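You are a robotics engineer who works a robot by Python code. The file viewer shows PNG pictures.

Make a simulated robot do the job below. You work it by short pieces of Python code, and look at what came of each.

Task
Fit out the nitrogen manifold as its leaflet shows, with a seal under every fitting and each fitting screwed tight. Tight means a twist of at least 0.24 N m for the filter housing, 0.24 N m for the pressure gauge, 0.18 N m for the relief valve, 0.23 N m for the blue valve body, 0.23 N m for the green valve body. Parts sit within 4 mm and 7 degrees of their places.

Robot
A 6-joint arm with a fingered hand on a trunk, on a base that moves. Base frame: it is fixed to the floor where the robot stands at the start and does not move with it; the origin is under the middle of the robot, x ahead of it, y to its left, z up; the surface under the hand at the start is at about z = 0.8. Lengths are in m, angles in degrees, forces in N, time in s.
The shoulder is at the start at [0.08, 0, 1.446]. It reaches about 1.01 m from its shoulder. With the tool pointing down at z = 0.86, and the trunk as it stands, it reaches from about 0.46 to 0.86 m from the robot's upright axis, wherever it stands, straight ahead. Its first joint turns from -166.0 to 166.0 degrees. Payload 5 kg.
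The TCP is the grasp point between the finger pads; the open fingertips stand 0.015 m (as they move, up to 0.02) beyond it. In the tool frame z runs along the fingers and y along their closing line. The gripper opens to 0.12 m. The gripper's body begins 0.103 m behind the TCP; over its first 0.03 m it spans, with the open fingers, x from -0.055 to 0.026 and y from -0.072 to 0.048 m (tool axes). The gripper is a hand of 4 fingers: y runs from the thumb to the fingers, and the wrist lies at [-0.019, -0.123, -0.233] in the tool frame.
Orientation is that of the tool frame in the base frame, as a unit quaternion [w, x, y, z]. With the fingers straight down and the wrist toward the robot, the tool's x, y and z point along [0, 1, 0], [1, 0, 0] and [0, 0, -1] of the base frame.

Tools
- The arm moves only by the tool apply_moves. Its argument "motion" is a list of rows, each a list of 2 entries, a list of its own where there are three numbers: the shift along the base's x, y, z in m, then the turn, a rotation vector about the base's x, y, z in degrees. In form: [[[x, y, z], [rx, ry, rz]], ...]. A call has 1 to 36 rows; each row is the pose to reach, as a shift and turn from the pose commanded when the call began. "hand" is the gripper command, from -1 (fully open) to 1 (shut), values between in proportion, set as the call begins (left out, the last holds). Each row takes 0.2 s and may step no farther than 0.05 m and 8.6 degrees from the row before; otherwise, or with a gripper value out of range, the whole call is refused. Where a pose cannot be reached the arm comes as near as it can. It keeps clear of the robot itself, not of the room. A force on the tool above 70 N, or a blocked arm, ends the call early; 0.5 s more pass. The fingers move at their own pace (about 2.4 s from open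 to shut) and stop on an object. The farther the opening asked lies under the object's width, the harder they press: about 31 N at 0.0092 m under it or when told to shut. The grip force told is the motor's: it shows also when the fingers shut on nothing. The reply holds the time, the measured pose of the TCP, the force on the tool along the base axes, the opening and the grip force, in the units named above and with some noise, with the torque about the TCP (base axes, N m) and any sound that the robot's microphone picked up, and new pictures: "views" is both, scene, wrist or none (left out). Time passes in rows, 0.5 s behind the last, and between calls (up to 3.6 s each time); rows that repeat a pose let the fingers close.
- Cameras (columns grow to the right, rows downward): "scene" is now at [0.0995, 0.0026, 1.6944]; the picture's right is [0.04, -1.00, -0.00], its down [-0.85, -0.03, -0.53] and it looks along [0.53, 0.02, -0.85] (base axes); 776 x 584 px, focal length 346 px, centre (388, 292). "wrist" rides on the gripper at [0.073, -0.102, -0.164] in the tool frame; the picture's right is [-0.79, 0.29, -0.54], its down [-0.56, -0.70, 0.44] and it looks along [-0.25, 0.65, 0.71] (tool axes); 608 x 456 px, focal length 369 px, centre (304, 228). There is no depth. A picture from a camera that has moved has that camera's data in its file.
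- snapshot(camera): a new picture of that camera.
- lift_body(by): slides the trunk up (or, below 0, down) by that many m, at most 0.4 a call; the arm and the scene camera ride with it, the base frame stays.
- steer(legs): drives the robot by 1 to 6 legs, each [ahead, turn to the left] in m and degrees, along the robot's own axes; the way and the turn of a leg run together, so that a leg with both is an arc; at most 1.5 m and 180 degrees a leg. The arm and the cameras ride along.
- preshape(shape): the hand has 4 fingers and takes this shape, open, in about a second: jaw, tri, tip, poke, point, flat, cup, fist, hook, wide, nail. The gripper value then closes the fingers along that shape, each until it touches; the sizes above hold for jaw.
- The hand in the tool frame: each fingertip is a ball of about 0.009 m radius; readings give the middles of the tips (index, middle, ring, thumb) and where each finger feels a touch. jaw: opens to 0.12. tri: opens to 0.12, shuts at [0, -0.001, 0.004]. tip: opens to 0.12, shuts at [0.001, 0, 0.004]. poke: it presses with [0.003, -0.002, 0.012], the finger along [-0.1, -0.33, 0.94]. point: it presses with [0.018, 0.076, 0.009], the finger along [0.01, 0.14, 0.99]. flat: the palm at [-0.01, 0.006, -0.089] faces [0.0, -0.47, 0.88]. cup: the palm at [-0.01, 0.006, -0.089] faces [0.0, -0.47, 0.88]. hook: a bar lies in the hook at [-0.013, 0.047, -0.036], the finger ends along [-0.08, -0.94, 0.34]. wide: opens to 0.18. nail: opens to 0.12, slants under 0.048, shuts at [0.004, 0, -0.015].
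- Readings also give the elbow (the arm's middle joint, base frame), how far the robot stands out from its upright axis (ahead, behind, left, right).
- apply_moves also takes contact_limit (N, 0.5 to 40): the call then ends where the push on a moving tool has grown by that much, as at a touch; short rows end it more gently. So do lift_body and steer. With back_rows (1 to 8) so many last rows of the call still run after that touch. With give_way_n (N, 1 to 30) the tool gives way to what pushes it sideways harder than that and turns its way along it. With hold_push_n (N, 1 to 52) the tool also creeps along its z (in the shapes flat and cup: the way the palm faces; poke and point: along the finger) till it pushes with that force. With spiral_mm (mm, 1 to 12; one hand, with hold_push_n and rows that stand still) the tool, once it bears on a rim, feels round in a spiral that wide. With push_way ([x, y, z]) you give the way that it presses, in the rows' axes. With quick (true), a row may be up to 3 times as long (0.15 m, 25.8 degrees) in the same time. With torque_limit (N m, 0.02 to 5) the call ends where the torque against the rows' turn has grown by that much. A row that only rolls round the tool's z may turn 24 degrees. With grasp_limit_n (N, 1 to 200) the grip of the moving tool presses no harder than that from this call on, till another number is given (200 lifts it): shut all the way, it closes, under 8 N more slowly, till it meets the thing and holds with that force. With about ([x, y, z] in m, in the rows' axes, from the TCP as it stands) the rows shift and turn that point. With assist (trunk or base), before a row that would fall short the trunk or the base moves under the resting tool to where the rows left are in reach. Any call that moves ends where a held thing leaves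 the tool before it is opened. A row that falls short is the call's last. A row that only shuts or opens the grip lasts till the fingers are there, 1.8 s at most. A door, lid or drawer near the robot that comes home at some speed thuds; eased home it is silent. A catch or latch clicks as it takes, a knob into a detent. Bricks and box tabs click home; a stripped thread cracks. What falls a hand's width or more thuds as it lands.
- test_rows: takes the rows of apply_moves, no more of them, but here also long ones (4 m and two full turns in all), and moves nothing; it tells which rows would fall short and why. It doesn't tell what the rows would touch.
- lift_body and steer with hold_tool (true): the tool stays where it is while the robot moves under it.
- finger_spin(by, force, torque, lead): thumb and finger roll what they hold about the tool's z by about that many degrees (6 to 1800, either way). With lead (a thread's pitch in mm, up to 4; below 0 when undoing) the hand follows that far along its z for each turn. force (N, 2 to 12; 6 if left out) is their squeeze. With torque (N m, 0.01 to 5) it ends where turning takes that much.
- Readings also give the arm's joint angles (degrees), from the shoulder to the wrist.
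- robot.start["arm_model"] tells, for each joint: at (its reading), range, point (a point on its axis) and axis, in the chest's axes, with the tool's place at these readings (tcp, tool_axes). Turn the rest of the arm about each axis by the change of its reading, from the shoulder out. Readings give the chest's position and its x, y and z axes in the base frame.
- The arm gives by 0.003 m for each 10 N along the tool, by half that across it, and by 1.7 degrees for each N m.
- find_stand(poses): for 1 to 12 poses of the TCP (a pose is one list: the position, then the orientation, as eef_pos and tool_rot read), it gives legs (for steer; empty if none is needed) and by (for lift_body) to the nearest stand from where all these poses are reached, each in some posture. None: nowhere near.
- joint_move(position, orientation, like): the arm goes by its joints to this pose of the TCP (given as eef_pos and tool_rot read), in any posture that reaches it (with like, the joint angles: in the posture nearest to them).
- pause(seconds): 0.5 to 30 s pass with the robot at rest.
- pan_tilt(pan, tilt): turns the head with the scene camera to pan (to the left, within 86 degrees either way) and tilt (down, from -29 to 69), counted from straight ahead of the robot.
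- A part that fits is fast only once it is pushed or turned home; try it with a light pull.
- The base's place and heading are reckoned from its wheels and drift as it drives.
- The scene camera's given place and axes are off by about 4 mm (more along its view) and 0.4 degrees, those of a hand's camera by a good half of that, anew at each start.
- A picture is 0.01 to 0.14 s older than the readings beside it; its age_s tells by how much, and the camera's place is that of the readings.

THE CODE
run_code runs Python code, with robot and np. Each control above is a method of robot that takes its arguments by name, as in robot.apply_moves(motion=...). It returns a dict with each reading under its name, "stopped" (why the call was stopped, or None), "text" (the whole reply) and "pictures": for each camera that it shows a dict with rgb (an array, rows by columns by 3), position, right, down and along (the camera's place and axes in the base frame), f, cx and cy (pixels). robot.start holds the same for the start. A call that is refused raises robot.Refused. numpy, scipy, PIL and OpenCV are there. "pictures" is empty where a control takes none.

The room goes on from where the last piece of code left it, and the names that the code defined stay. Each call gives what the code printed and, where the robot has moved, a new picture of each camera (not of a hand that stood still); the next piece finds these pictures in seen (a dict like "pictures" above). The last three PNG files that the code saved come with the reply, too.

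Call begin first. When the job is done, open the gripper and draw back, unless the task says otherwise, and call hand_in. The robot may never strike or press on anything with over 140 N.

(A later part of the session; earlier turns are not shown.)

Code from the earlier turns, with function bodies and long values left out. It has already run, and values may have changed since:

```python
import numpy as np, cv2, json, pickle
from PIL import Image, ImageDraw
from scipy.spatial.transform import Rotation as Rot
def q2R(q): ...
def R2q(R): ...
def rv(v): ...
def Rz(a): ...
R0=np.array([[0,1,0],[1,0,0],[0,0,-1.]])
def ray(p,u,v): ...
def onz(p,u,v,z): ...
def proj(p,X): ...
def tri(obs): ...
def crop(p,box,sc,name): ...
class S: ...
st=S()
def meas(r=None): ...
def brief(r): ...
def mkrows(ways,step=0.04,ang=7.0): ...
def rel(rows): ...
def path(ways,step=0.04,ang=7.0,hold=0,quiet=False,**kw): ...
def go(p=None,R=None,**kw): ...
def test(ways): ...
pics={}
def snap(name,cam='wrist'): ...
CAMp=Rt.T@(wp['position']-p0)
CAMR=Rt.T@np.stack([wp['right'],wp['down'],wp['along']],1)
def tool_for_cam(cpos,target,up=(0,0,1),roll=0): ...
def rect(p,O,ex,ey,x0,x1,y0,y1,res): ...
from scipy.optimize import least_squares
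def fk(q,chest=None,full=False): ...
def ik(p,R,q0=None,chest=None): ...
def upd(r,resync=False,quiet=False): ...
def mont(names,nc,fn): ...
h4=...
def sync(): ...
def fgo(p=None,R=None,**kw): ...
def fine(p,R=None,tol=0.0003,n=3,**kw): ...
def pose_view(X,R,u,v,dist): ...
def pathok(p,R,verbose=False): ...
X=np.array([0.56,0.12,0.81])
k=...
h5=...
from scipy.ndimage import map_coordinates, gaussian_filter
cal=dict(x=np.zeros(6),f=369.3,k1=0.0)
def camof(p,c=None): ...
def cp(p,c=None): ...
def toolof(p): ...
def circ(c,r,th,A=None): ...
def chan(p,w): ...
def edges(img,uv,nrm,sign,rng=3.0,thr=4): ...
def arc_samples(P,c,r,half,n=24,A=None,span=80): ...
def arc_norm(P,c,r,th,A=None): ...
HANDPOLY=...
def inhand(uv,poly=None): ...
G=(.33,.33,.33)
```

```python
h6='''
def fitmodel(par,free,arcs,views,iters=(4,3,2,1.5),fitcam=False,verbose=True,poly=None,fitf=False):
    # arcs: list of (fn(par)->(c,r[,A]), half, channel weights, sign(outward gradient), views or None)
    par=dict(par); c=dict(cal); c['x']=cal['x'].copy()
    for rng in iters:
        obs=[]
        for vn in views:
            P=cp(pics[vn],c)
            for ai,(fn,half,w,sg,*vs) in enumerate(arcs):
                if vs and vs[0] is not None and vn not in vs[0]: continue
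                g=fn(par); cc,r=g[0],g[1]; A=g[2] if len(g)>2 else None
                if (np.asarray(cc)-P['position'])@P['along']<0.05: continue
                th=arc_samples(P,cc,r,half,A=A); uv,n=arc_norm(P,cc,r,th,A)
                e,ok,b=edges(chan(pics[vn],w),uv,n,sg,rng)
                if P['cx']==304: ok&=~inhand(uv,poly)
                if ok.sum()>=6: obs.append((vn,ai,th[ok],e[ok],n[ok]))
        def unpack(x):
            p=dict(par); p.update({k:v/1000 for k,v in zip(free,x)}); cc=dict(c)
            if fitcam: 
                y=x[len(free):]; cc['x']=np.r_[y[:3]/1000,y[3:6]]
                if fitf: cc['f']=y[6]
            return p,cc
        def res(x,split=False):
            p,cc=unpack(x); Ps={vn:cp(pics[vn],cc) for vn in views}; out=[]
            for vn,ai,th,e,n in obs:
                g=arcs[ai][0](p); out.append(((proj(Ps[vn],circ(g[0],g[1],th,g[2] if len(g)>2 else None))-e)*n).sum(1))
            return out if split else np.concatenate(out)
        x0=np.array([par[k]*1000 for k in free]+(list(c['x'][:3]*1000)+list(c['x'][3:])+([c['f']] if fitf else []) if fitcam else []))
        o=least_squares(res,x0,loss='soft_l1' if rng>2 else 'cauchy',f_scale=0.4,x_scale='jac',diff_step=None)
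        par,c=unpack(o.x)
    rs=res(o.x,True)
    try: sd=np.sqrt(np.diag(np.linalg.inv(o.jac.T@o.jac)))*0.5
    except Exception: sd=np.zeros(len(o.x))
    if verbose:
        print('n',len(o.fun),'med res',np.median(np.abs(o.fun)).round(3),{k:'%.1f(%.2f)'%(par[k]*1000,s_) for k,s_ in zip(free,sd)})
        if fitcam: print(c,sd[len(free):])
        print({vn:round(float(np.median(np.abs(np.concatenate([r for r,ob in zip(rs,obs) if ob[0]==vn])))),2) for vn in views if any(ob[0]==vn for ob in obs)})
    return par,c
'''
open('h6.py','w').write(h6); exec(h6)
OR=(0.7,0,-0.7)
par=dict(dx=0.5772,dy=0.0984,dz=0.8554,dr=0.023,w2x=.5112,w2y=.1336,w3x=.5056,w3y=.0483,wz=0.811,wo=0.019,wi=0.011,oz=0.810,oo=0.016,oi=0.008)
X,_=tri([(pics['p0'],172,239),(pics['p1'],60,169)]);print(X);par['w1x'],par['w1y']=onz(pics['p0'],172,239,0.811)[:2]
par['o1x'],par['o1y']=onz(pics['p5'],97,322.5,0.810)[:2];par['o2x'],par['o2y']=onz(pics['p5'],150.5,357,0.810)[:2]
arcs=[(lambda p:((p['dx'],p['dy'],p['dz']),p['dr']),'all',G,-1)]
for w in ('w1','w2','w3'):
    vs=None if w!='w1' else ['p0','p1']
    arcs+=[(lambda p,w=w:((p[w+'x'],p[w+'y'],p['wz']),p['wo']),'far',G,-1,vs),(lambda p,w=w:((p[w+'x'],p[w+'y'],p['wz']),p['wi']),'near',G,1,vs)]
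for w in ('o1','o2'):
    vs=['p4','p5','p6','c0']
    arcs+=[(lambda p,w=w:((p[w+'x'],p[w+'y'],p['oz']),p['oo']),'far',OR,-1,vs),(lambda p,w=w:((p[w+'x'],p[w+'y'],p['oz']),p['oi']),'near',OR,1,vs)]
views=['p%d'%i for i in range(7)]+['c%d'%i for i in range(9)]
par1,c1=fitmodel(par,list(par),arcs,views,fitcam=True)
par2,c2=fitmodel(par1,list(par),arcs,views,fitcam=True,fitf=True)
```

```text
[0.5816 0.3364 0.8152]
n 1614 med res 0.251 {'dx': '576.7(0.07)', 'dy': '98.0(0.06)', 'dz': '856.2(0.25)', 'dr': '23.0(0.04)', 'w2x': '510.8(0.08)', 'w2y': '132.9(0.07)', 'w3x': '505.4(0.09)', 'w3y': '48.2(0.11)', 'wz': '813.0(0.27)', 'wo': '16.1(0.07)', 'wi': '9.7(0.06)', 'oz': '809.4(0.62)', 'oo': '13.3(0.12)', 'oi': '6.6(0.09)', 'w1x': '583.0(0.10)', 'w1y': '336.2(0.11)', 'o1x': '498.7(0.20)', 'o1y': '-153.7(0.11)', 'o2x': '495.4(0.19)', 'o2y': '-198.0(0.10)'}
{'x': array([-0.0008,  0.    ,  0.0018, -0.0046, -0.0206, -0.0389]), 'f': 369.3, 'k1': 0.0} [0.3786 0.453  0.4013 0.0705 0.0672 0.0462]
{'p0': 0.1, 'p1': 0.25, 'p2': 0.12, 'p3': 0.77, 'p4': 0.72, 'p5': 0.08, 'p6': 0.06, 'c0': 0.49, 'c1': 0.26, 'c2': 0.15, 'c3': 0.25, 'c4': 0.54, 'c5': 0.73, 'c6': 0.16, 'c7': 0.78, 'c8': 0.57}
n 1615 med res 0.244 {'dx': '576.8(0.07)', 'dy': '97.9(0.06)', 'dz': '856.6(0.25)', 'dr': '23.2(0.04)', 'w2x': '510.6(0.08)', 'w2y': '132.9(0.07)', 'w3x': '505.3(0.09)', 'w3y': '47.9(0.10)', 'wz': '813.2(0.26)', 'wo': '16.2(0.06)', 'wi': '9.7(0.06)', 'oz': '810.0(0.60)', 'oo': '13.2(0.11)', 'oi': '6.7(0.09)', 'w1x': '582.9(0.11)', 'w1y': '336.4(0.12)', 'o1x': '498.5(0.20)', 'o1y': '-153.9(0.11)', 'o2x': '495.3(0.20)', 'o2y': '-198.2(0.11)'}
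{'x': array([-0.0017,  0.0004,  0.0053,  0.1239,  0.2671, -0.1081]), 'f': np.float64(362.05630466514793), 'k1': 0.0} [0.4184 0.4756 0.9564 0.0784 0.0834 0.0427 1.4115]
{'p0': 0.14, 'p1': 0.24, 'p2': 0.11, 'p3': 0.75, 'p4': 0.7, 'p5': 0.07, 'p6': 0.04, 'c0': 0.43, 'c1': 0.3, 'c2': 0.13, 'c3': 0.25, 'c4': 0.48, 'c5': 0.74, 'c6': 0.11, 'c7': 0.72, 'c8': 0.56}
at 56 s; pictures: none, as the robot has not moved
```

```python
def proj(p,X):
    d=np.asarray(X)-np.array(p['position']); zz=d@np.array(p['along'])
    x=(d@np.array(p['right']))/zz;y=(d@np.array(p['down']))/zz
    k=1+p.get('k1',0)*np.minimum(x*x+y*y,2)
    return np.stack([p['cx']+p['f']*x*k,p['cy']+p['f']*y*k],-1)
def cp(p,c=None):
    c=c or cal
    o,C,f=camof(p,c); d=dict(p); d.update(position=o,right=C[:,0],down=C[:,1],along=C[:,2],f=f,k1=c['k1'] if p['cx']==304 else c.get('k1s',0)); return d
for k1 in (-0.06,-0.03,0.03):
    cal['k1']=k1; print(k1)
    pp,cc=fitmodel(par1,list(par),arcs,views,fitcam=True,fitf=True,iters=(4,2,1.5))
cal['k1']=0
```

```text
-0.06
n 1490 med res 0.302 {'dx': '577.1(0.07)', 'dy': '97.5(0.08)', 'dz': '857.6(0.21)', 'dr': '23.3(0.04)', 'w2x': '509.8(0.08)', 'w2y': '132.8(0.08)', 'w3x': '504.2(0.11)', 'w3y': '46.6(0.11)', 'wz': '813.7(0.25)', 'wo': '16.4(0.07)', 'wi': '10.0(0.05)', 'oz': '813.0(0.71)', 'oo': '13.5(0.17)', 'oi': '6.6(0.13)', 'w1x': '583.1(0.12)', 'w1y': '336.0(0.13)', 'o1x': '496.3(0.24)', 'o1y': '-153.5(0.15)', 'o2x': '493.4(0.24)', 'o2y': '-197.8(0.15)'}
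{'x': array([-0.0069,  0.0012,  0.0191,  0.3655,  1.5461, -0.2384]), 'f': np.float64(343.2973442070631), 'k1': -0.06} [0.4985 0.5145 1.3169 0.0925 0.0998 0.0525 1.772 ]
{'p0': 0.08, 'p1': 0.21, 'p2': 0.26, 'p3': 0.69, 'p4': 0.75, 'p5': 0.15, 'p6': 0.53, 'c0': 0.48, 'c1': 0.42, 'c2': 0.21, 'c3': 0.32, 'c4': 0.28, 'c5': 0.64, 'c6': 0.22, 'c7': 0.53, 'c8': 0.65}
-0.03
n 1595 med res 0.263 {'dx': '577.0(0.06)', 'dy': '97.7(0.07)', 'dz': '857.5(0.22)', 'dr': '23.3(0.04)', 'w2x': '510.2(0.08)', 'w2y': '132.9(0.07)', 'w3x': '504.6(0.10)', 'w3y': '47.2(0.10)', 'wz': '813.4(0.25)', 'wo': '16.4(0.07)', 'wi': '9.7(0.06)', 'oz': '812.4(0.64)', 'oo': '13.3(0.12)', 'oi': '6.6(0.10)', 'w1x': '583.1(0.12)', 'w1y': '336.2(0.12)', 'o1x': '497.4(0.23)', 'o1y': '-153.6(0.12)', 'o2x': '494.0(0.23)', 'o2y': '-197.8(0.12)'}
{'x': array([-0.005 , -0.0003,  0.0142,  0.0655,  1.1128, -0.1593]), 'f': np.float64(348.65840712816043), 'k1': -0.03} [0.469  0.496  1.1743 0.0852 0.0886 0.0462 1.5462]
{'p0': 0.12, 'p1': 0.23, 'p2': 0.2, 'p3': 0.66, 'p4': 0.74, 'p5': 0.1, 'p6': 0.15, 'c0': 0.52, 'c1': 0.29, 'c2': 0.13, 'c3': 0.28, 'c4': 0.35, 'c5': 0.62, 'c6': 0.16, 'c7': 0.72, 'c8': 0.73}
0.03
n 1627 med res 0.262 {'dx': '576.8(0.07)', 'dy': '98.0(0.06)', 'dz': '856.1(0.26)', 'dr': '23.1(0.04)', 'w2x': '510.7(0.08)', 'w2y': '132.9(0.07)', 'w3x': '505.5(0.09)', 'w3y': '48.1(0.09)', 'wz': '812.9(0.27)', 'wo': '16.1(0.06)', 'wi': '9.7(0.06)', 'oz': '810.5(0.59)', 'oo': '13.2(0.11)', 'oi': '6.7(0.09)', 'w1x': '583.1(0.11)', 'w1y': '336.3(0.11)', 'o1x': '498.0(0.19)', 'o1y': '-154.0(0.12)', 'o2x': '494.9(0.19)', 'o2y': '-198.3(0.12)'}
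{'x': array([ 0.003 , -0.0003, -0.0092, -0.0258, -0.6315, -0.0933]), 'f': np.float64(380.4178354871971), 'k1': 0.03} [0.4045 0.5027 0.983  0.0807 0.0746 0.0423 1.4528]
{'p0': 0.17, 'p1': 0.29, 'p2': 0.22, 'p3': 0.75, 'p4': 0.69, 'p5': 0.08, 'p6': 0.07, 'c0': 0.39, 'c1': 0.29, 'c2': 0.16, 'c3': 0.21, 'c4': 0.58, 'c5': 0.78, 'c6': 0.11, 'c7': 0.81, 'c8': 0.57}
at 56 s; pictures: none, as the robot has not moved
```

```python
cal.update(c1)
for vn in views:
    out=[]
    for nm,ar,fr in (('d',arcs[:1],['dx','dy']),('w2',arcs[3:5],['w2x','w2y']),('w3',arcs[5:7],['w3x','w3y'])):
        try:
            pp,_=fitmodel(par1,fr,ar,[vn],verbose=False,iters=(3,2))
            out.append((nm,np.round([(pp[k]-par1[k])*1000 for k in fr],2).tolist()))
        except Exception as e: pass
    print(vn,pics[vn]['age_s'],out)
```

```text
p0 0.054 []
p1 0.041 [('d', [0.12, 1.15]), ('w2', [0.31, 1.27])]
p2 0.045 [('d', [0.02, 0.01]), ('w2', [-0.04, 0.06]), ('w3', [-0.16, 0.17])]
p3 0.049 [('d', [-1.3, 0.95]), ('w2', [-0.8, 0.91]), ('w3', [-0.94, 1.33])]
p4 0.053 [('d', [-1.5, -0.02])]
p5 0.023 []
p6 0.027 []
c0 0.04 [('d', [0.36, -0.27]), ('w2', [0.59, -0.5]), ('w3', [0.58, -0.05])]
c1 0.049 [('d', [-0.15, 0.32]), ('w2', [-0.18, 0.24]), ('w3', [-0.27, 0.34])]
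c2 0.032 [('d', [0.13, 0.02]), ('w2', [0.32, -0.08]), ('w3', [0.2, -0.01])]
c3 0.049 [('d', [-0.11, -0.14]), ('w2', [-0.31, 0.0]), ('w3', [-0.22, -0.24])]
c4 0.046 [('d', [0.23, -0.61]), ('w2', [0.38, -0.72]), ('w3', [0.34, -0.4])]
c5 0.022 [('d', [1.12, 1.29]), ('w2', [1.34, 1.05]), ('w3', [1.3, 1.46])]
c6 0.029 [('d', [-0.17, -0.08]), ('w2', [-0.13, -0.24]), ('w3', [-0.02, -0.2])]
c7 0.035 [('d', [-0.73, 1.01]), ('w2', [-0.43, 0.77]), ('w3', [-0.36, 1.01])]
c8 0.037 [('d', [1.68, 1.25]), ('w2', [1.31, 1.08]), ('w3', [1.65, 0.8])]
at 56 s; pictures: none, as the robot has not moved
```

```python
def offs(vn):
    out=[]
    for nm,ar,fr in (('d',arcs[:1],['dx','dy']),('w2',arcs[3:5],['w2x','w2y']),('w3',arcs[5:7],['w3x','w3y'])):
        try:
            pp,_=fitmodel(par1,fr,ar,[vn],verbose=False,iters=(4,2))
            out.append((nm,np.round([(pp[k]-par1[k])*1000 for k in fr],2).tolist()))
        except Exception as e: pass
    print(vn,pics[vn]['age_s'],pics[vn]['position'],pics[vn]['along'],out)
T=np.array([0.53,0.05,0.94])
for d in ([0,0.06,0],[0,-0.06,0],[0.06,0,0],[-0.03,0,0.0],[0,0,0.06]):
    fgo(T+d,R0,quiet=True); fgo(T,R0,hold=2,quiet=True); print('from',d)
    snap('t');offs('t')
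    upd(robot.pause(seconds=1.0),quiet=True); snap('t');offs('t')
```

```text
from [0, 0.06, 0]
t 0.049 [0.4273 0.1243 1.1038] [ 0.65   -0.2512 -0.7172] [('d', [-0.24, 0.35]), ('w2', [-0.08, 0.2]), ('w3', [-0.06, 0.55])]
t 0.053 [0.4273 0.1242 1.1039] [ 0.6499 -0.2519 -0.7171] [('d', [-0.2, 0.3]), ('w2', [-0.08, 0.2]), ('w3', [-0.05, 0.47])]
from [0, -0.06, 0]
t 0.025 [0.4253 0.1258 1.1052] [ 0.6513 -0.255  -0.7147] [('d', [-1.42, 0.59]), ('w2', [-1.36, 0.66]), ('w3', [-1.58, 0.9])]
t 0.028 [0.4252 0.126  1.1052] [ 0.6513 -0.254  -0.715 ] [('d', [-1.49, 0.68]), ('w2', [-1.41, 0.74]), ('w3', [-1.58, 0.92])]
from [0.06, 0, 0]
t 0.051 [0.4286 0.1276 1.0989] [ 0.6591 -0.2553 -0.7075] [('d', [-0.11, 0.3]), ('w2', [-0.02, 0.25]), ('w3', [-0.08, 0.5])]
t 0.054 [0.4289 0.1272 1.0988] [ 0.6595 -0.2531 -0.7078] [('d', [-0.24, 0.42]), ('w2', [-0.11, 0.3]), ('w3', [-0.08, 0.6])]
from [-0.03, 0, 0.0]
t 0.027 [0.4278 0.1211 1.1021] [ 0.6543 -0.2481 -0.7143] [('d', [0.54, -0.59]), ('w2', [0.7, -0.79]), ('w3', [0.7, -0.42])]
t 0.03 [0.4275 0.1211 1.1021] [ 0.6544 -0.2482 -0.7142] [('d', [0.35, -0.62]), ('w2', [0.49, -0.83]), ('w3', [0.48, -0.48])]
from [0, 0, 0.06]
t 0.052 [0.4281 0.1235 1.1045] [ 0.6465 -0.2541 -0.7194] [('d', [-0.93, 0.7]), ('w2', [-0.75, 0.59]), ('w3', [-0.81, 0.97])]
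t 0.022 [0.4282 0.1234 1.1043] [ 0.6467 -0.2541 -0.7192] [('d', [-1.0, 0.84]), ('w2', [-0.8, 0.72]), ('w3', [-0.9, 1.06])]
at 71 s; pictures: scene, wrist
```

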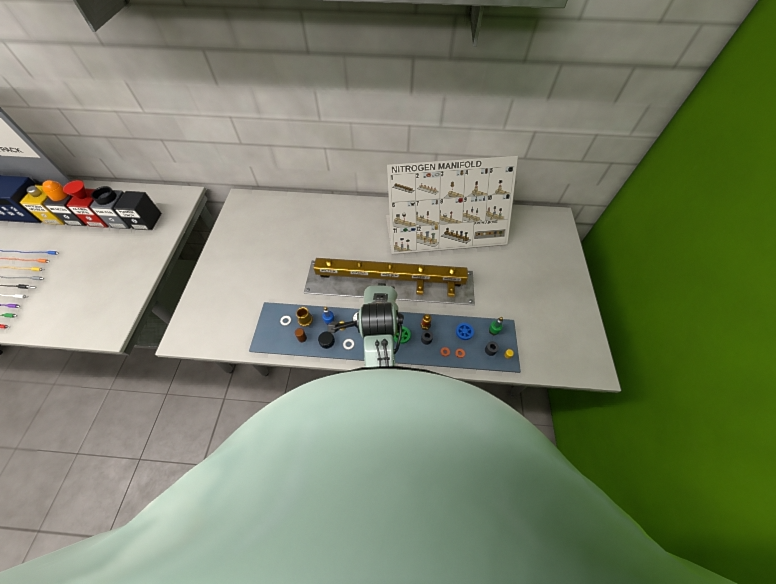

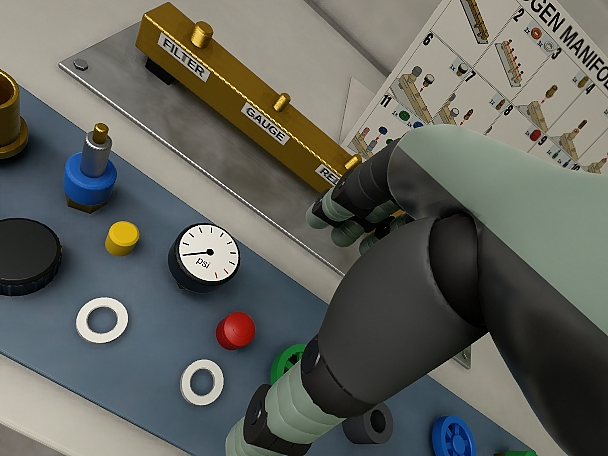

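```python
fgo([0.62,0.3,0.98],R0,quiet=True)
def grip(w,n=1,**kw):
    sync()
    return upd(robot.apply_moves(motion=[[[0,0,0],[0,0,0]]]*n,hand=float(np.clip(1-2*w/0.12,-1,1)),**kw),quiet=True)
names=[]
for sh in ('nail','tip','tri'):
    r=upd(robot.preshape(shape=sh),quiet=True); print(sh,r['opening'],r['fingertips'])
    for w in (0.06,0.045,0.03,0.015):
        r=grip(w,2); print(sh,w,r['opening'],r['fingertips'],r['eef_pos'])
        if w in (0.06,0.045,0.03): snap(sh+str(w)); names.append(sh+str(w))
mont(names,3,'a.png')
```

```text
nail 0.1134 [[-0.0001, 0.0684, 0.0024], [-0.0117, -0.004, -0.0535], [-0.0327, -0.0085, -0.0594], [-0.0003, -0.07, 0.0033]]
nail 0.06 0.06 [[-0.0001, 0.0368, -0.0046], [-0.0112, -0.0039, -0.0563], [-0.033, -0.0084, -0.0657], [-0.0004, -0.0381, -0.0056]] [0.6176, 0.3006, 0.9815]
nail 0.045 0.0446 [[0.0024, 0.032, -0.0149], [-0.0112, -0.0039, -0.0563], [-0.0329, -0.0079, -0.0643], [0.0023, -0.0316, -0.0158]] [0.6176, 0.3006, 0.9815]
nail 0.03 0.0309 [[0.0031, 0.0242, -0.0149], [-0.0112, -0.0039, -0.0563], [-0.0329, -0.0079, -0.0643], [0.0028, -0.0243, -0.017]] [0.6176, 0.3006, 0.9815]
nail 0.015 0.0146 [[0.0045, 0.0171, -0.0137], [-0.0112, -0.0039, -0.0563], [-0.0329, -0.0079, -0.0643], [0.0024, -0.0172, -0.0166]] [0.6176, 0.3006, 0.9815]
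tip 0.1125 [[-0.0003, 0.0657, 0.0038], [-0.0112, -0.0039, -0.0563], [-0.0319, -0.0085, -0.0661], [0.0011, -0.0681, 0.0033]]
tip 0.06 0.0592 [[0.0002, 0.0376, 0.0054], [-0.0113, -0.0042, -0.0545], [-0.033, -0.0086, -0.065], [-0.0002, -0.0404, 0.0035]] [0.6176, 0.3006, 0.9815]
tip 0.045 0.044 [[-0.0002, 0.0309, 0.0047], [-0.0108, -0.0052, -0.0561], [-0.033, -0.0079, -0.0655], [0.0004, -0.0329, 0.0036]] [0.6176, 0.3006, 0.9815]
tip 0.03 0.0305 [[0.0012, 0.0207, 0.004], [-0.0114, -0.0043, -0.0565], [-0.033, -0.0079, -0.0655], [0.0001, -0.0223, 0.0033]] [0.6176, 0.3006, 0.9815]
tip 0.015 0.0143 [[0.0036, 0.0089, 0.0036], [-0.0125, -0.0045, -0.0575], [-0.033, -0.008, -0.0671], [0.001, -0.0109, 0.0023]] [0.6176, 0.3006, 0.9815]
tri 0.115 [[0.0102, 0.0655, 0.0049], [-0.0117, 0.0609, 0.005], [-0.0334, -0.0081, -0.0666], [-0.0004, -0.0692, 0.0025]]
tri 0.06 0.0601 [[0.0108, 0.039, 0.0052], [-0.0107, 0.0389, 0.0058], [-0.0334, -0.0081, -0.0666], [-0.0001, -0.0393, 0.0042]] [0.6176, 0.3006, 0.9815]
tri 0.045 0.0441 [[0.0105, 0.0305, 0.0052], [-0.0117, 0.0314, 0.0051], [-0.0328, -0.0076, -0.0657], [0.0003, -0.0335, 0.0047]] [0.6176, 0.3006, 0.9815]
tri 0.03 0.0287 [[0.0108, 0.0237, 0.0049], [-0.0116, 0.0236, 0.0042], [-0.0328, -0.0076, -0.0657], [0.0006, -0.0255, 0.0032]] [0.6176, 0.3006, 0.9815]
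tri 0.015 0.0163 [[0.011, 0.0157, 0.0052], [-0.0122, 0.0157, 0.0055], [-0.0336, -0.0083, -0.0664], [0.0006, -0.0163, 0.0023]] [0.6176, 0.3006, 0.9815]
at 94 s; pictures: scene, wrist, a.png
```

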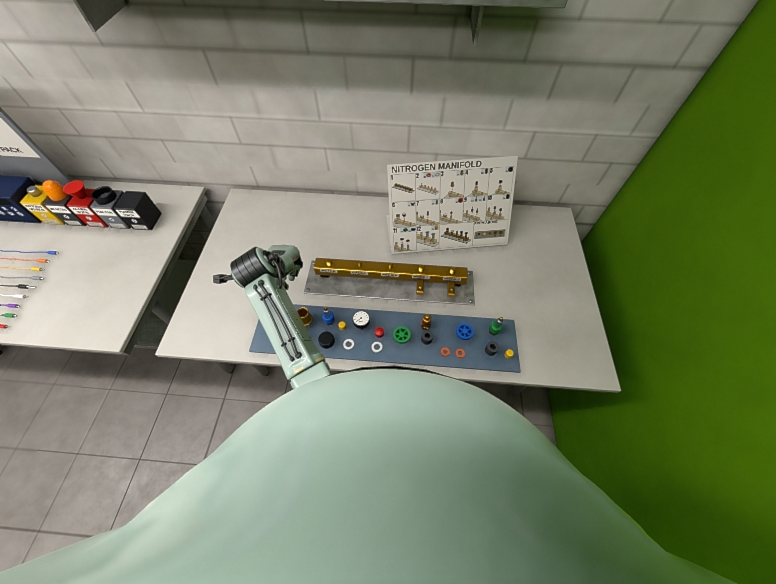

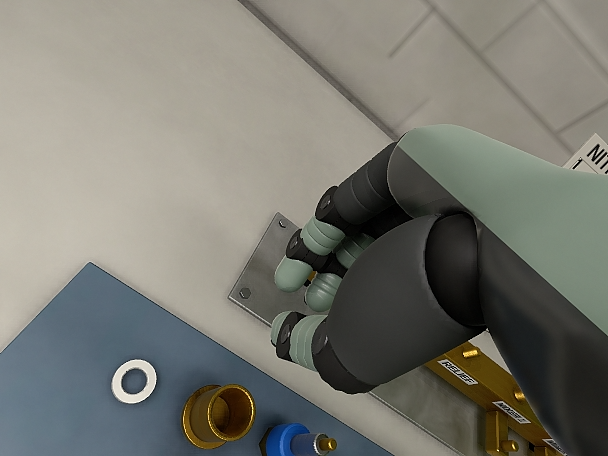

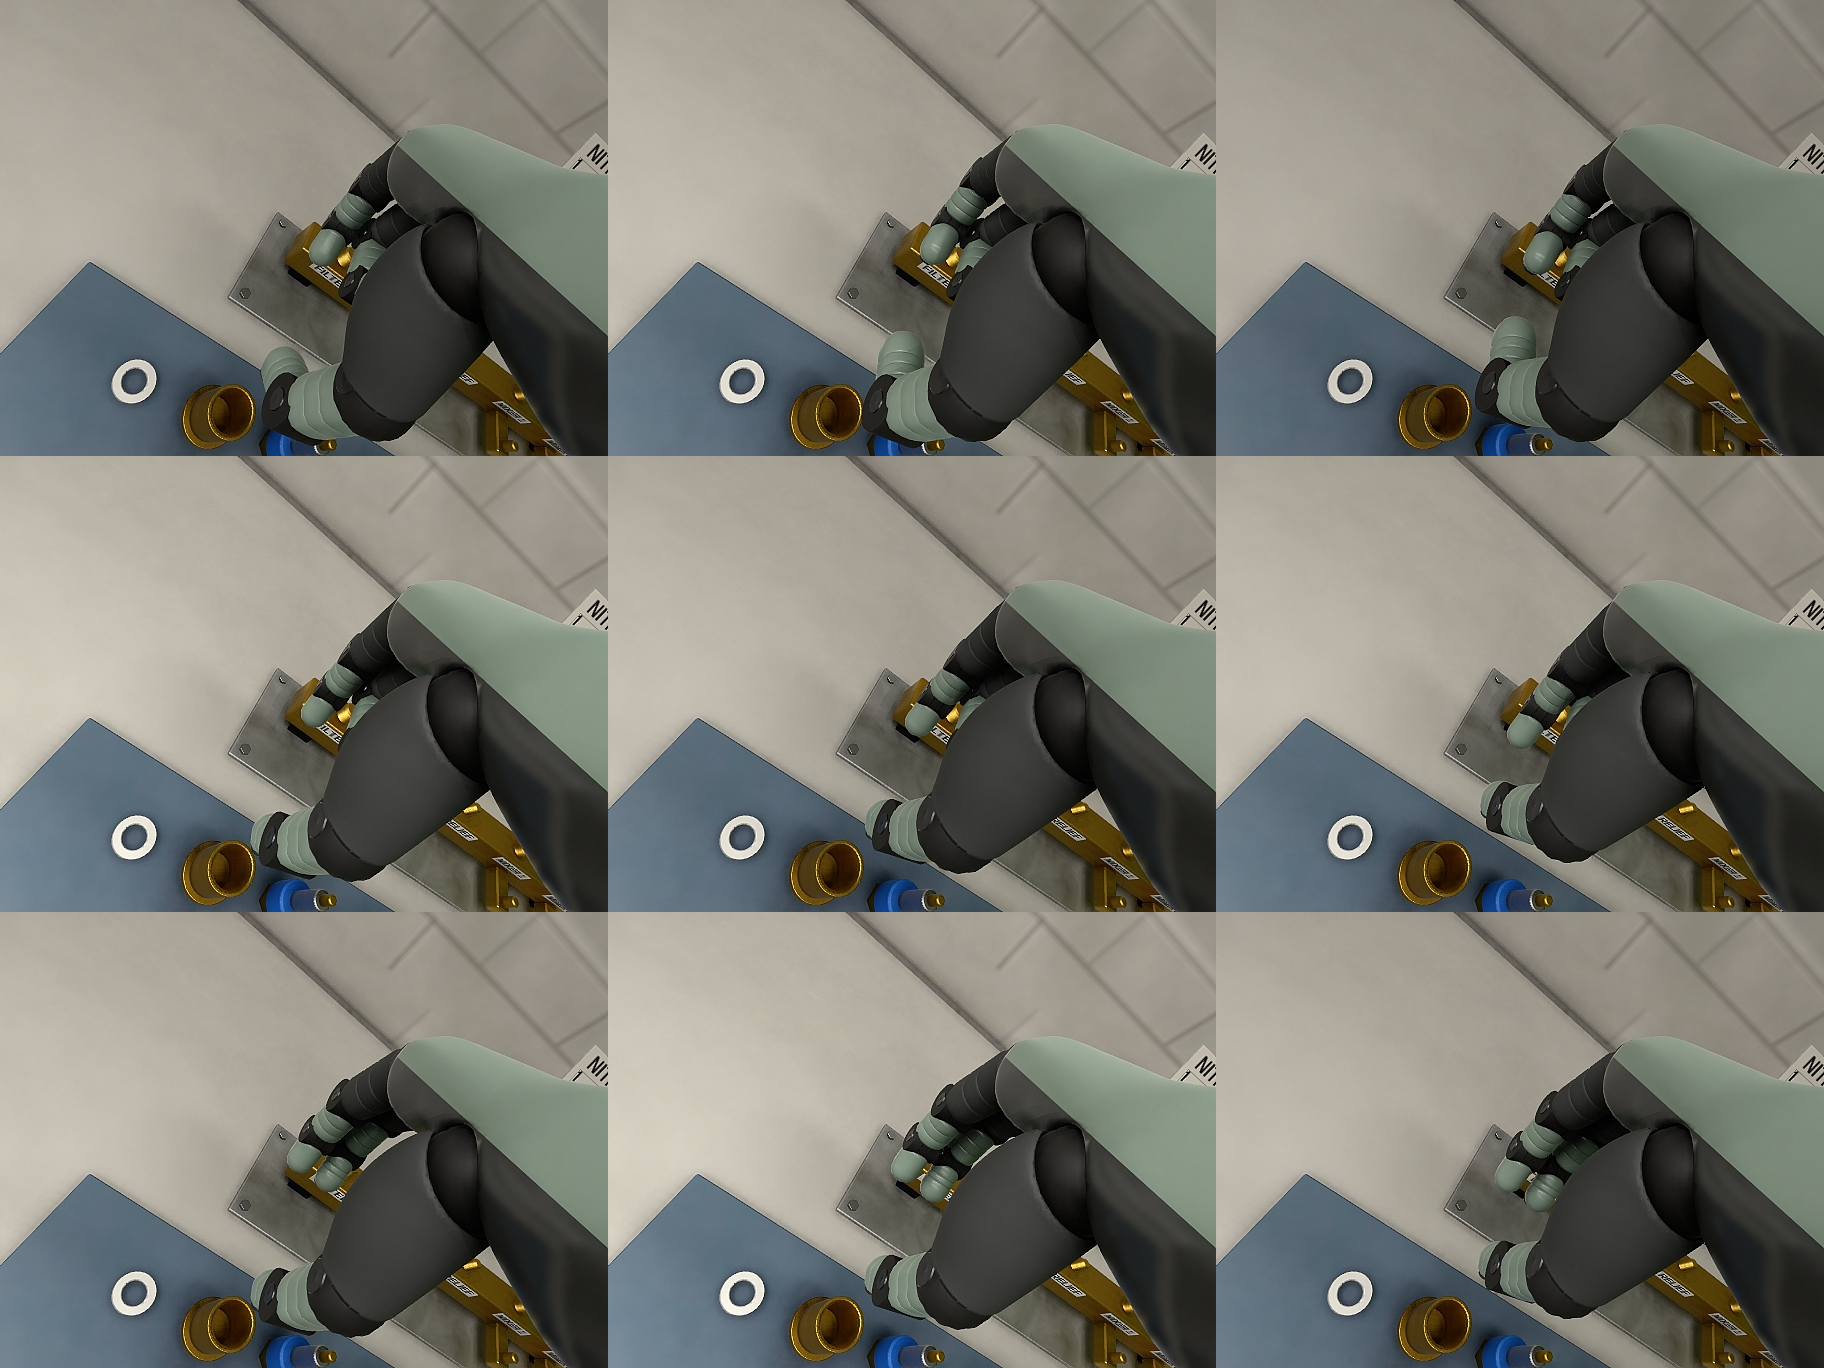

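```python
upd(robot.preshape(shape='tip'),quiet=True); grip(0.06)
upd(robot.lift_body(by=-0.15,hold_tool=True),resync=True)
S0=[np.array([0.774-0.0033*i,0.224-0.1005*i,0.866]) for i in range(5)]
names=[]
for i in range(5):
    for j,(yaw,tilt,d) in enumerate(((0,(0,0,0),0.25),(-50,(0,0,0),0.25))):
        R=rv(tilt)@Rz(yaw)@R0; P=pose_view(S0[i],R,190,270,d)
        if pathok(P,R) and P[2]>0.905:
            r=fgo(P,R,hold=2,quiet=True); snap('s%d%d'%(i,j)); names.append('s%d%d'%(i,j))
        else: print('skip',i,j,P)
def tile(items,sz,sc,nc,fn):
    ims=[]
    for vn,X in items:
        P=cp(pics[vn]);u,v=proj(P,X); u,v=int(u),int(v)
        im=Image.fromarray(P['rgb']).crop((u-sz,v-sz,u+sz,v+sz)).resize((2*sz*sc,2*sz*sc),Image.BICUBIC)
        ImageDraw.Draw(im).text((3,3),'%s %d,%d'%(vn,u-sz,v-sz),fill=(255,255,0)); ims.append(np.array(im))
    while len(ims)%nc: ims.append(ims[0]*0)
    Image.fromarray(np.vstack([np.hstack(ims[i:i+nc]) for i in range(0,len(ims),nc)])).save(fn)
tile([(n,S0[int(n[1])]) for n in names],40,5,4,'a.png')
```

```text
t=99.1 p [0.6175 0.2993 0.983 ] dR [-0.2 -0.1  0.2] F [-0.2, -0.4, 0.7] T [-0.03, -0.02, 0.06] open 0.0595 ff 0.1 stop: None
at 121 s; pictures: scene, wrist, a.png
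```

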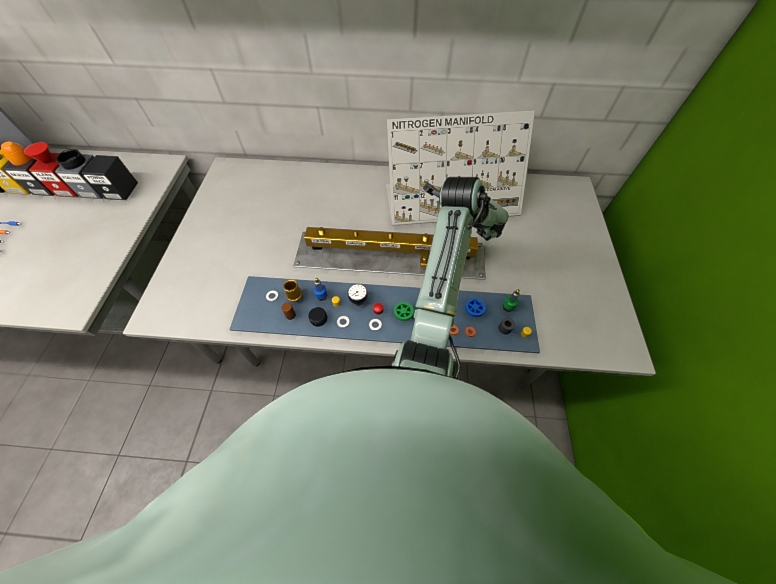

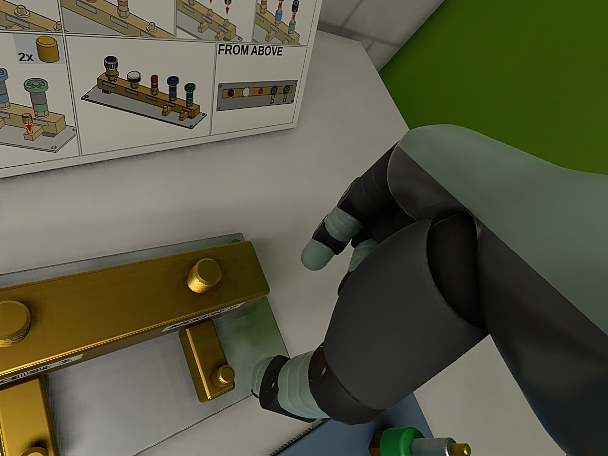

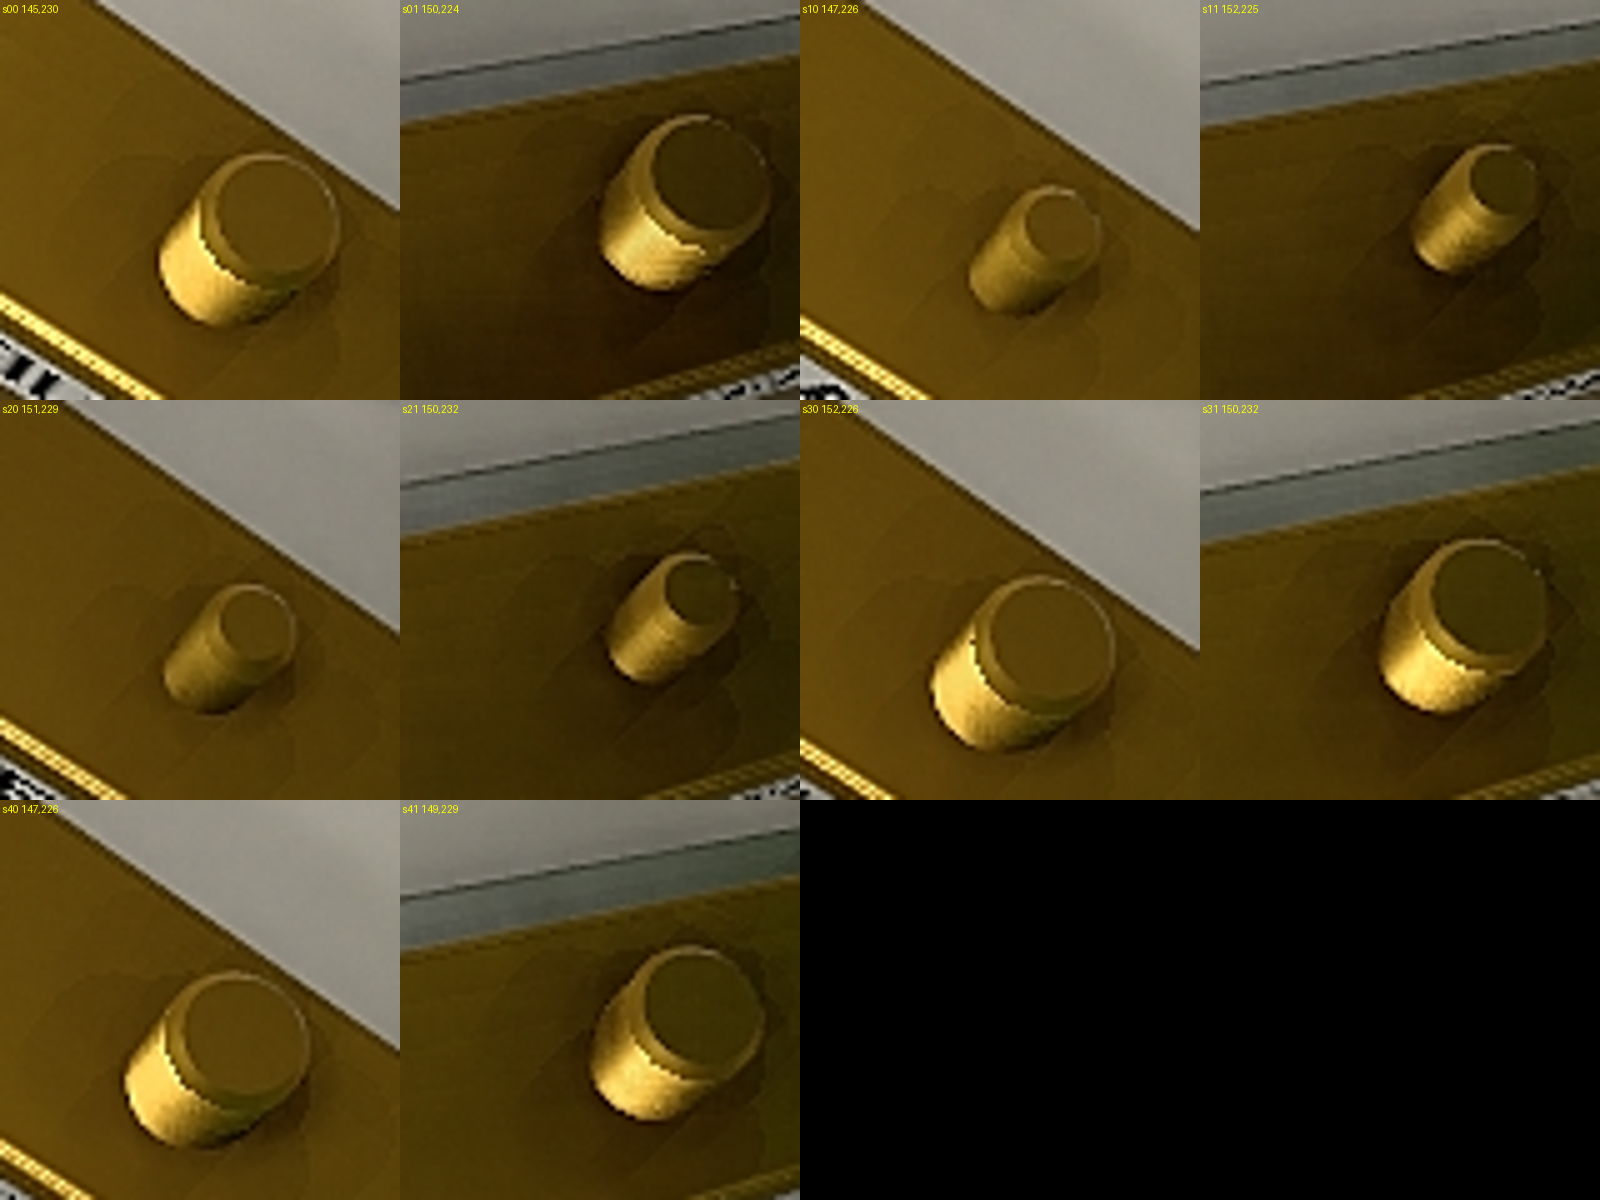

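```python
tp={'s00':(199.8,272.2),'s01':(211.4,258.8),'s10':(199,271.2),'s11':(212.2,261.4),'s20':(201.8,274),'s21':(209.6,270.2),'s30':(202,273),'s31':(207.6,271.6),'s40':(195.8,272),'s41':(209,270.4)}
ST=[]
for i in range(5):
    X,e=tri([(cp(pics['s%d%d'%(i,j)]),)+tp['s%d%d'%(i,j)] for j in (0,1)]); print(X,e); ST.append(X)
def draw(vn,circs,box=None,sc=5,fn=None,col=(255,0,255)):
    P=cp(pics[vn]) if isinstance(vn,str) else vn
    if box is None:
        uv=np.concatenate([proj(P,circ(g[0],g[1],np.linspace(0,6.28,20),g[2] if len(g)>2 else None)) for g in circs]); c=(uv.min(0)+uv.max(0))/2; h=int(np.abs(uv-c).max()+10); box=(int(c[0])-h,int(c[1])-h,int(c[0])+h,int(c[1])+h)
    im=Image.fromarray(P['rgb']).crop(box); im=im.resize((im.width*sc,im.height*sc),Image.BICUBIC); d=ImageDraw.Draw(im)
    for g in circs:
        uv=(proj(P,circ(g[0],g[1],np.linspace(0,2*np.pi,48,endpoint=False),g[2] if len(g)>2 else None))-box[:2])*sc
        for u,v in uv: d.ellipse((u-1,v-1,u+1,v+1),fill=col)
    d.text((3,3),'%s %d,%d x%d'%(vn if isinstance(vn,str) else '',box[0],box[1],sc),fill=(255,255,0))
    if fn: im.save(fn)
    return im
def sheet(ims,nc,fn,size=400):
    ims=[np.array(i.resize((size,size),Image.LANCZOS)) for i in ims]
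    while len(ims)%nc: ims.append(ims[0]*0)
    Image.fromarray(np.vstack([np.hstack(ims[i:i+nc]) for i in range(0,len(ims),nc)])).save(fn)
def studc(X,big,h=0.016):
    r=0.009 if big else 0.006
    return [(X,r-0.0015),(X-[0,0,h],r)]
ims=[]
for i,vs in enumerate((('s00','m3','p2','c1'),('s10','m3','p3','c5'),('s20','m2','p4','c8'),('s30','m1','p5','c8'),('s40','m0','p6','c0'))):
    for vn in vs: ims.append(draw(vn,studc(ST[i],i in(0,3,4)),sc=8))
sheet(ims,4,'a.png',320)
```

```text
[0.7694 0.2179 0.8829] [array([-0.0945,  0.0542]), array([ 0.029 , -0.0997])]
[0.7655 0.1171 0.8795] [array([ 0.5034, -0.3011]), array([-0.1517,  0.5415])]
[0.7617 0.0171 0.8792] [array([ 0.2277, -0.1155]), array([-0.0799,  0.2323])]
[ 0.7586 -0.0835  0.8762] [array([ 0.1732, -0.0837]), array([-0.0624,  0.1725])]
[ 0.7529 -0.1832  0.8803] [array([-0.3344,  0.1698]), array([ 0.1129, -0.3328])]
at 121 s; pictures: a.png
```

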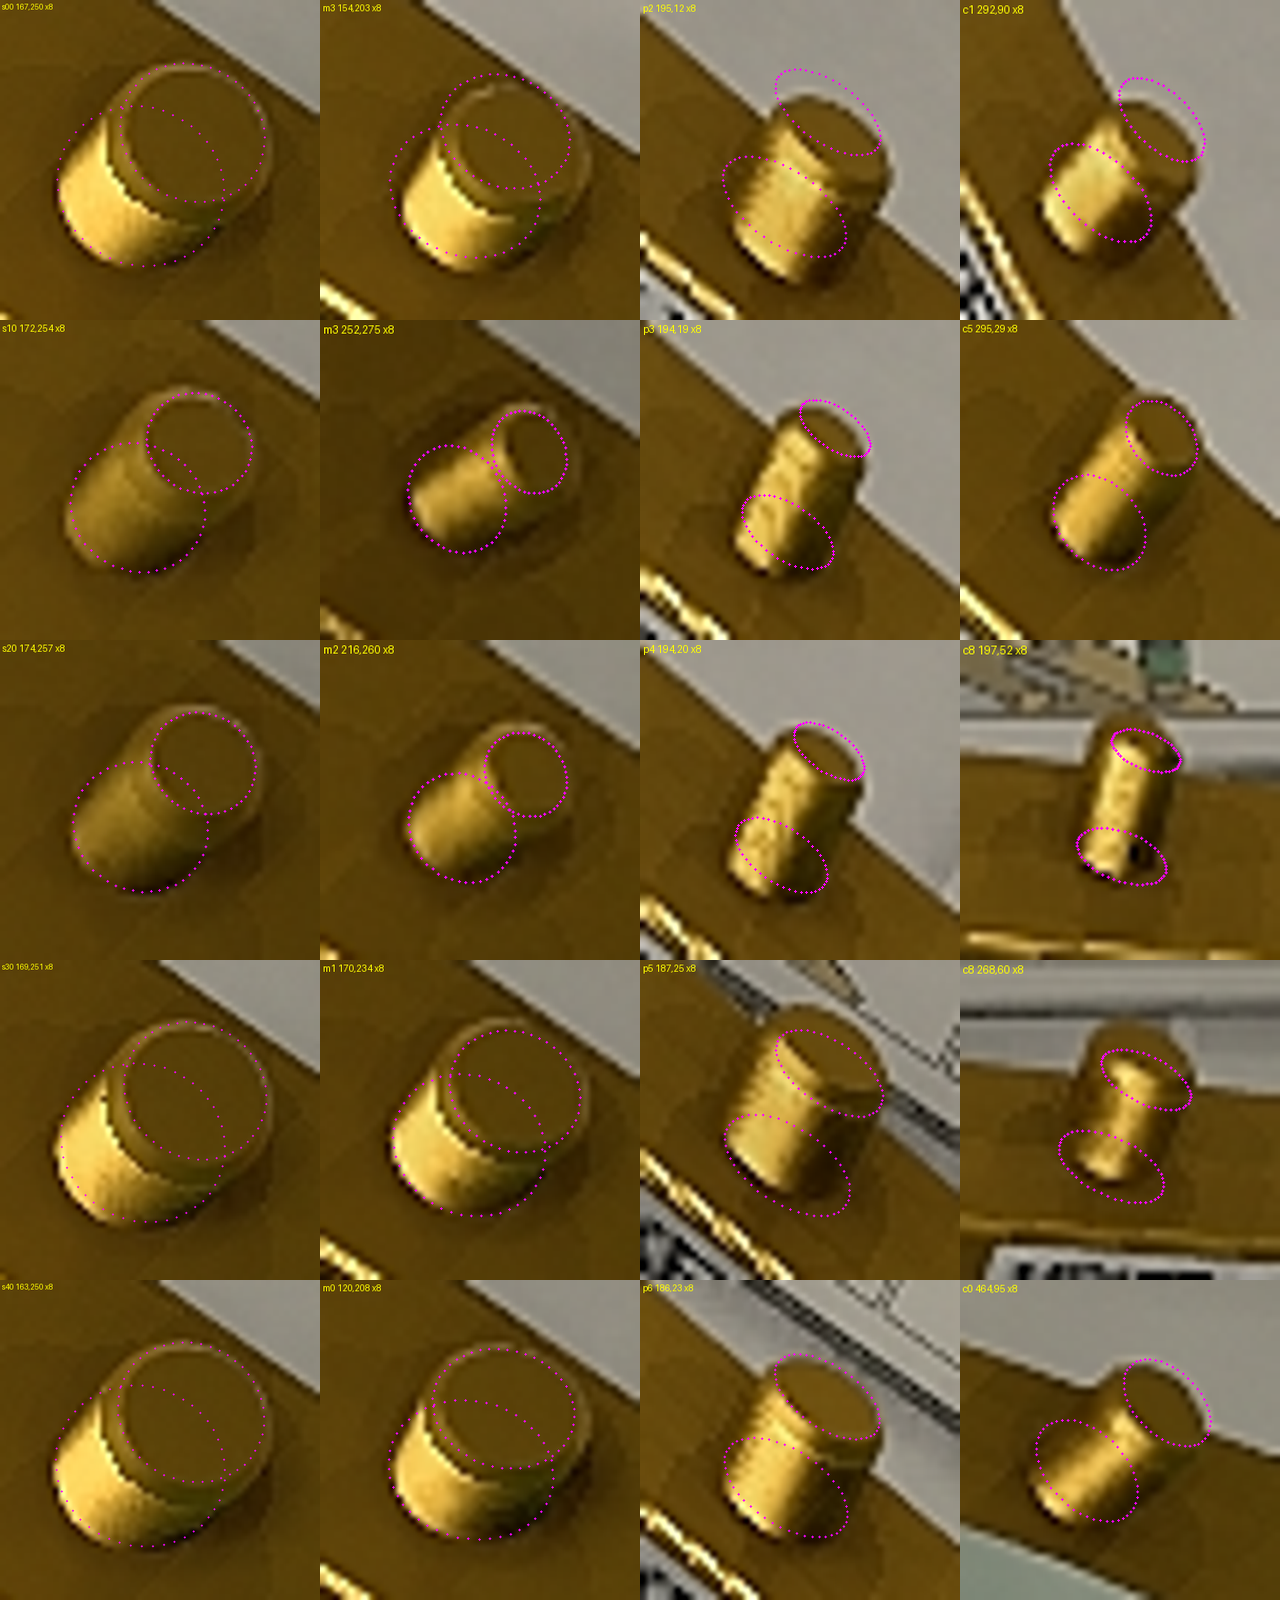

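```python
ST=[np.mean([onz(cp(pics['s%d%d'%(i,j)]),*tp['s%d%d'%(i,j)],0.879) for j in (0,1)],0) for i in range(5)]
print(np.array(ST))
A_=np.c_[np.ones(5),np.arange(5)]; co=np.linalg.lstsq(A_,np.array(ST),rcond=None)[0]; print(co,np.array(ST)-A_@co)
ST=A_@co
apx=dict(housing=(0.587,0.279,0.835),elem=(0.523,0.279,0.83),cap=(0.516,0.2,0.82),blue=(0.585,0.202,0.84),gauge=(0.577,0.098,0.835),relief=(0.58,-0.098,0.835),red=(0.55,0.045,0.815),y1=(0.567,0.16,0.815))
tile([('p0',apx['housing']),('p1',apx['housing']),('c1',apx['housing']),('c2',apx['housing']),
      ('p0',apx['elem']),('p1',apx['elem']),('c1',apx['elem']),('c2',apx['elem']),
      ('p1',apx['blue']),('c8',apx['blue']),('c1',apx['blue']),('c2',apx['blue'])],50,4,4,'a.png')
tile([('p1',apx['cap']),('c8',apx['cap']),('c1',apx['cap']),('c2',apx['cap']),
      ('p2',apx['gauge']),('c8',apx['gauge']),('c1',apx['gauge']),('c3',apx['gauge']),
      ('p1',apx['relief']),('p4',apx['relief']),('p5',apx['relief']),('c7',apx['relief'])],50,4,4,'b.png')
```

```text
[[ 0.771   0.2167  0.879 ]
 [ 0.7657  0.1169  0.879 ]
 [ 0.7618  0.017   0.879 ]
 [ 0.7575 -0.0826  0.879 ]
 [ 0.7534 -0.1836  0.879 ]]
[[ 0.7705  0.2169  0.879 ]
 [-0.0043 -0.1     0.    ]] [[ 0.0005 -0.0002  0.    ]
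 [-0.0005  0.      0.    ]
 [-0.0001  0.0002  0.    ]
 [-0.0001  0.0005  0.    ]
 [ 0.0002 -0.0004  0.    ]]
at 121 s; pictures: a.png, b.png
```

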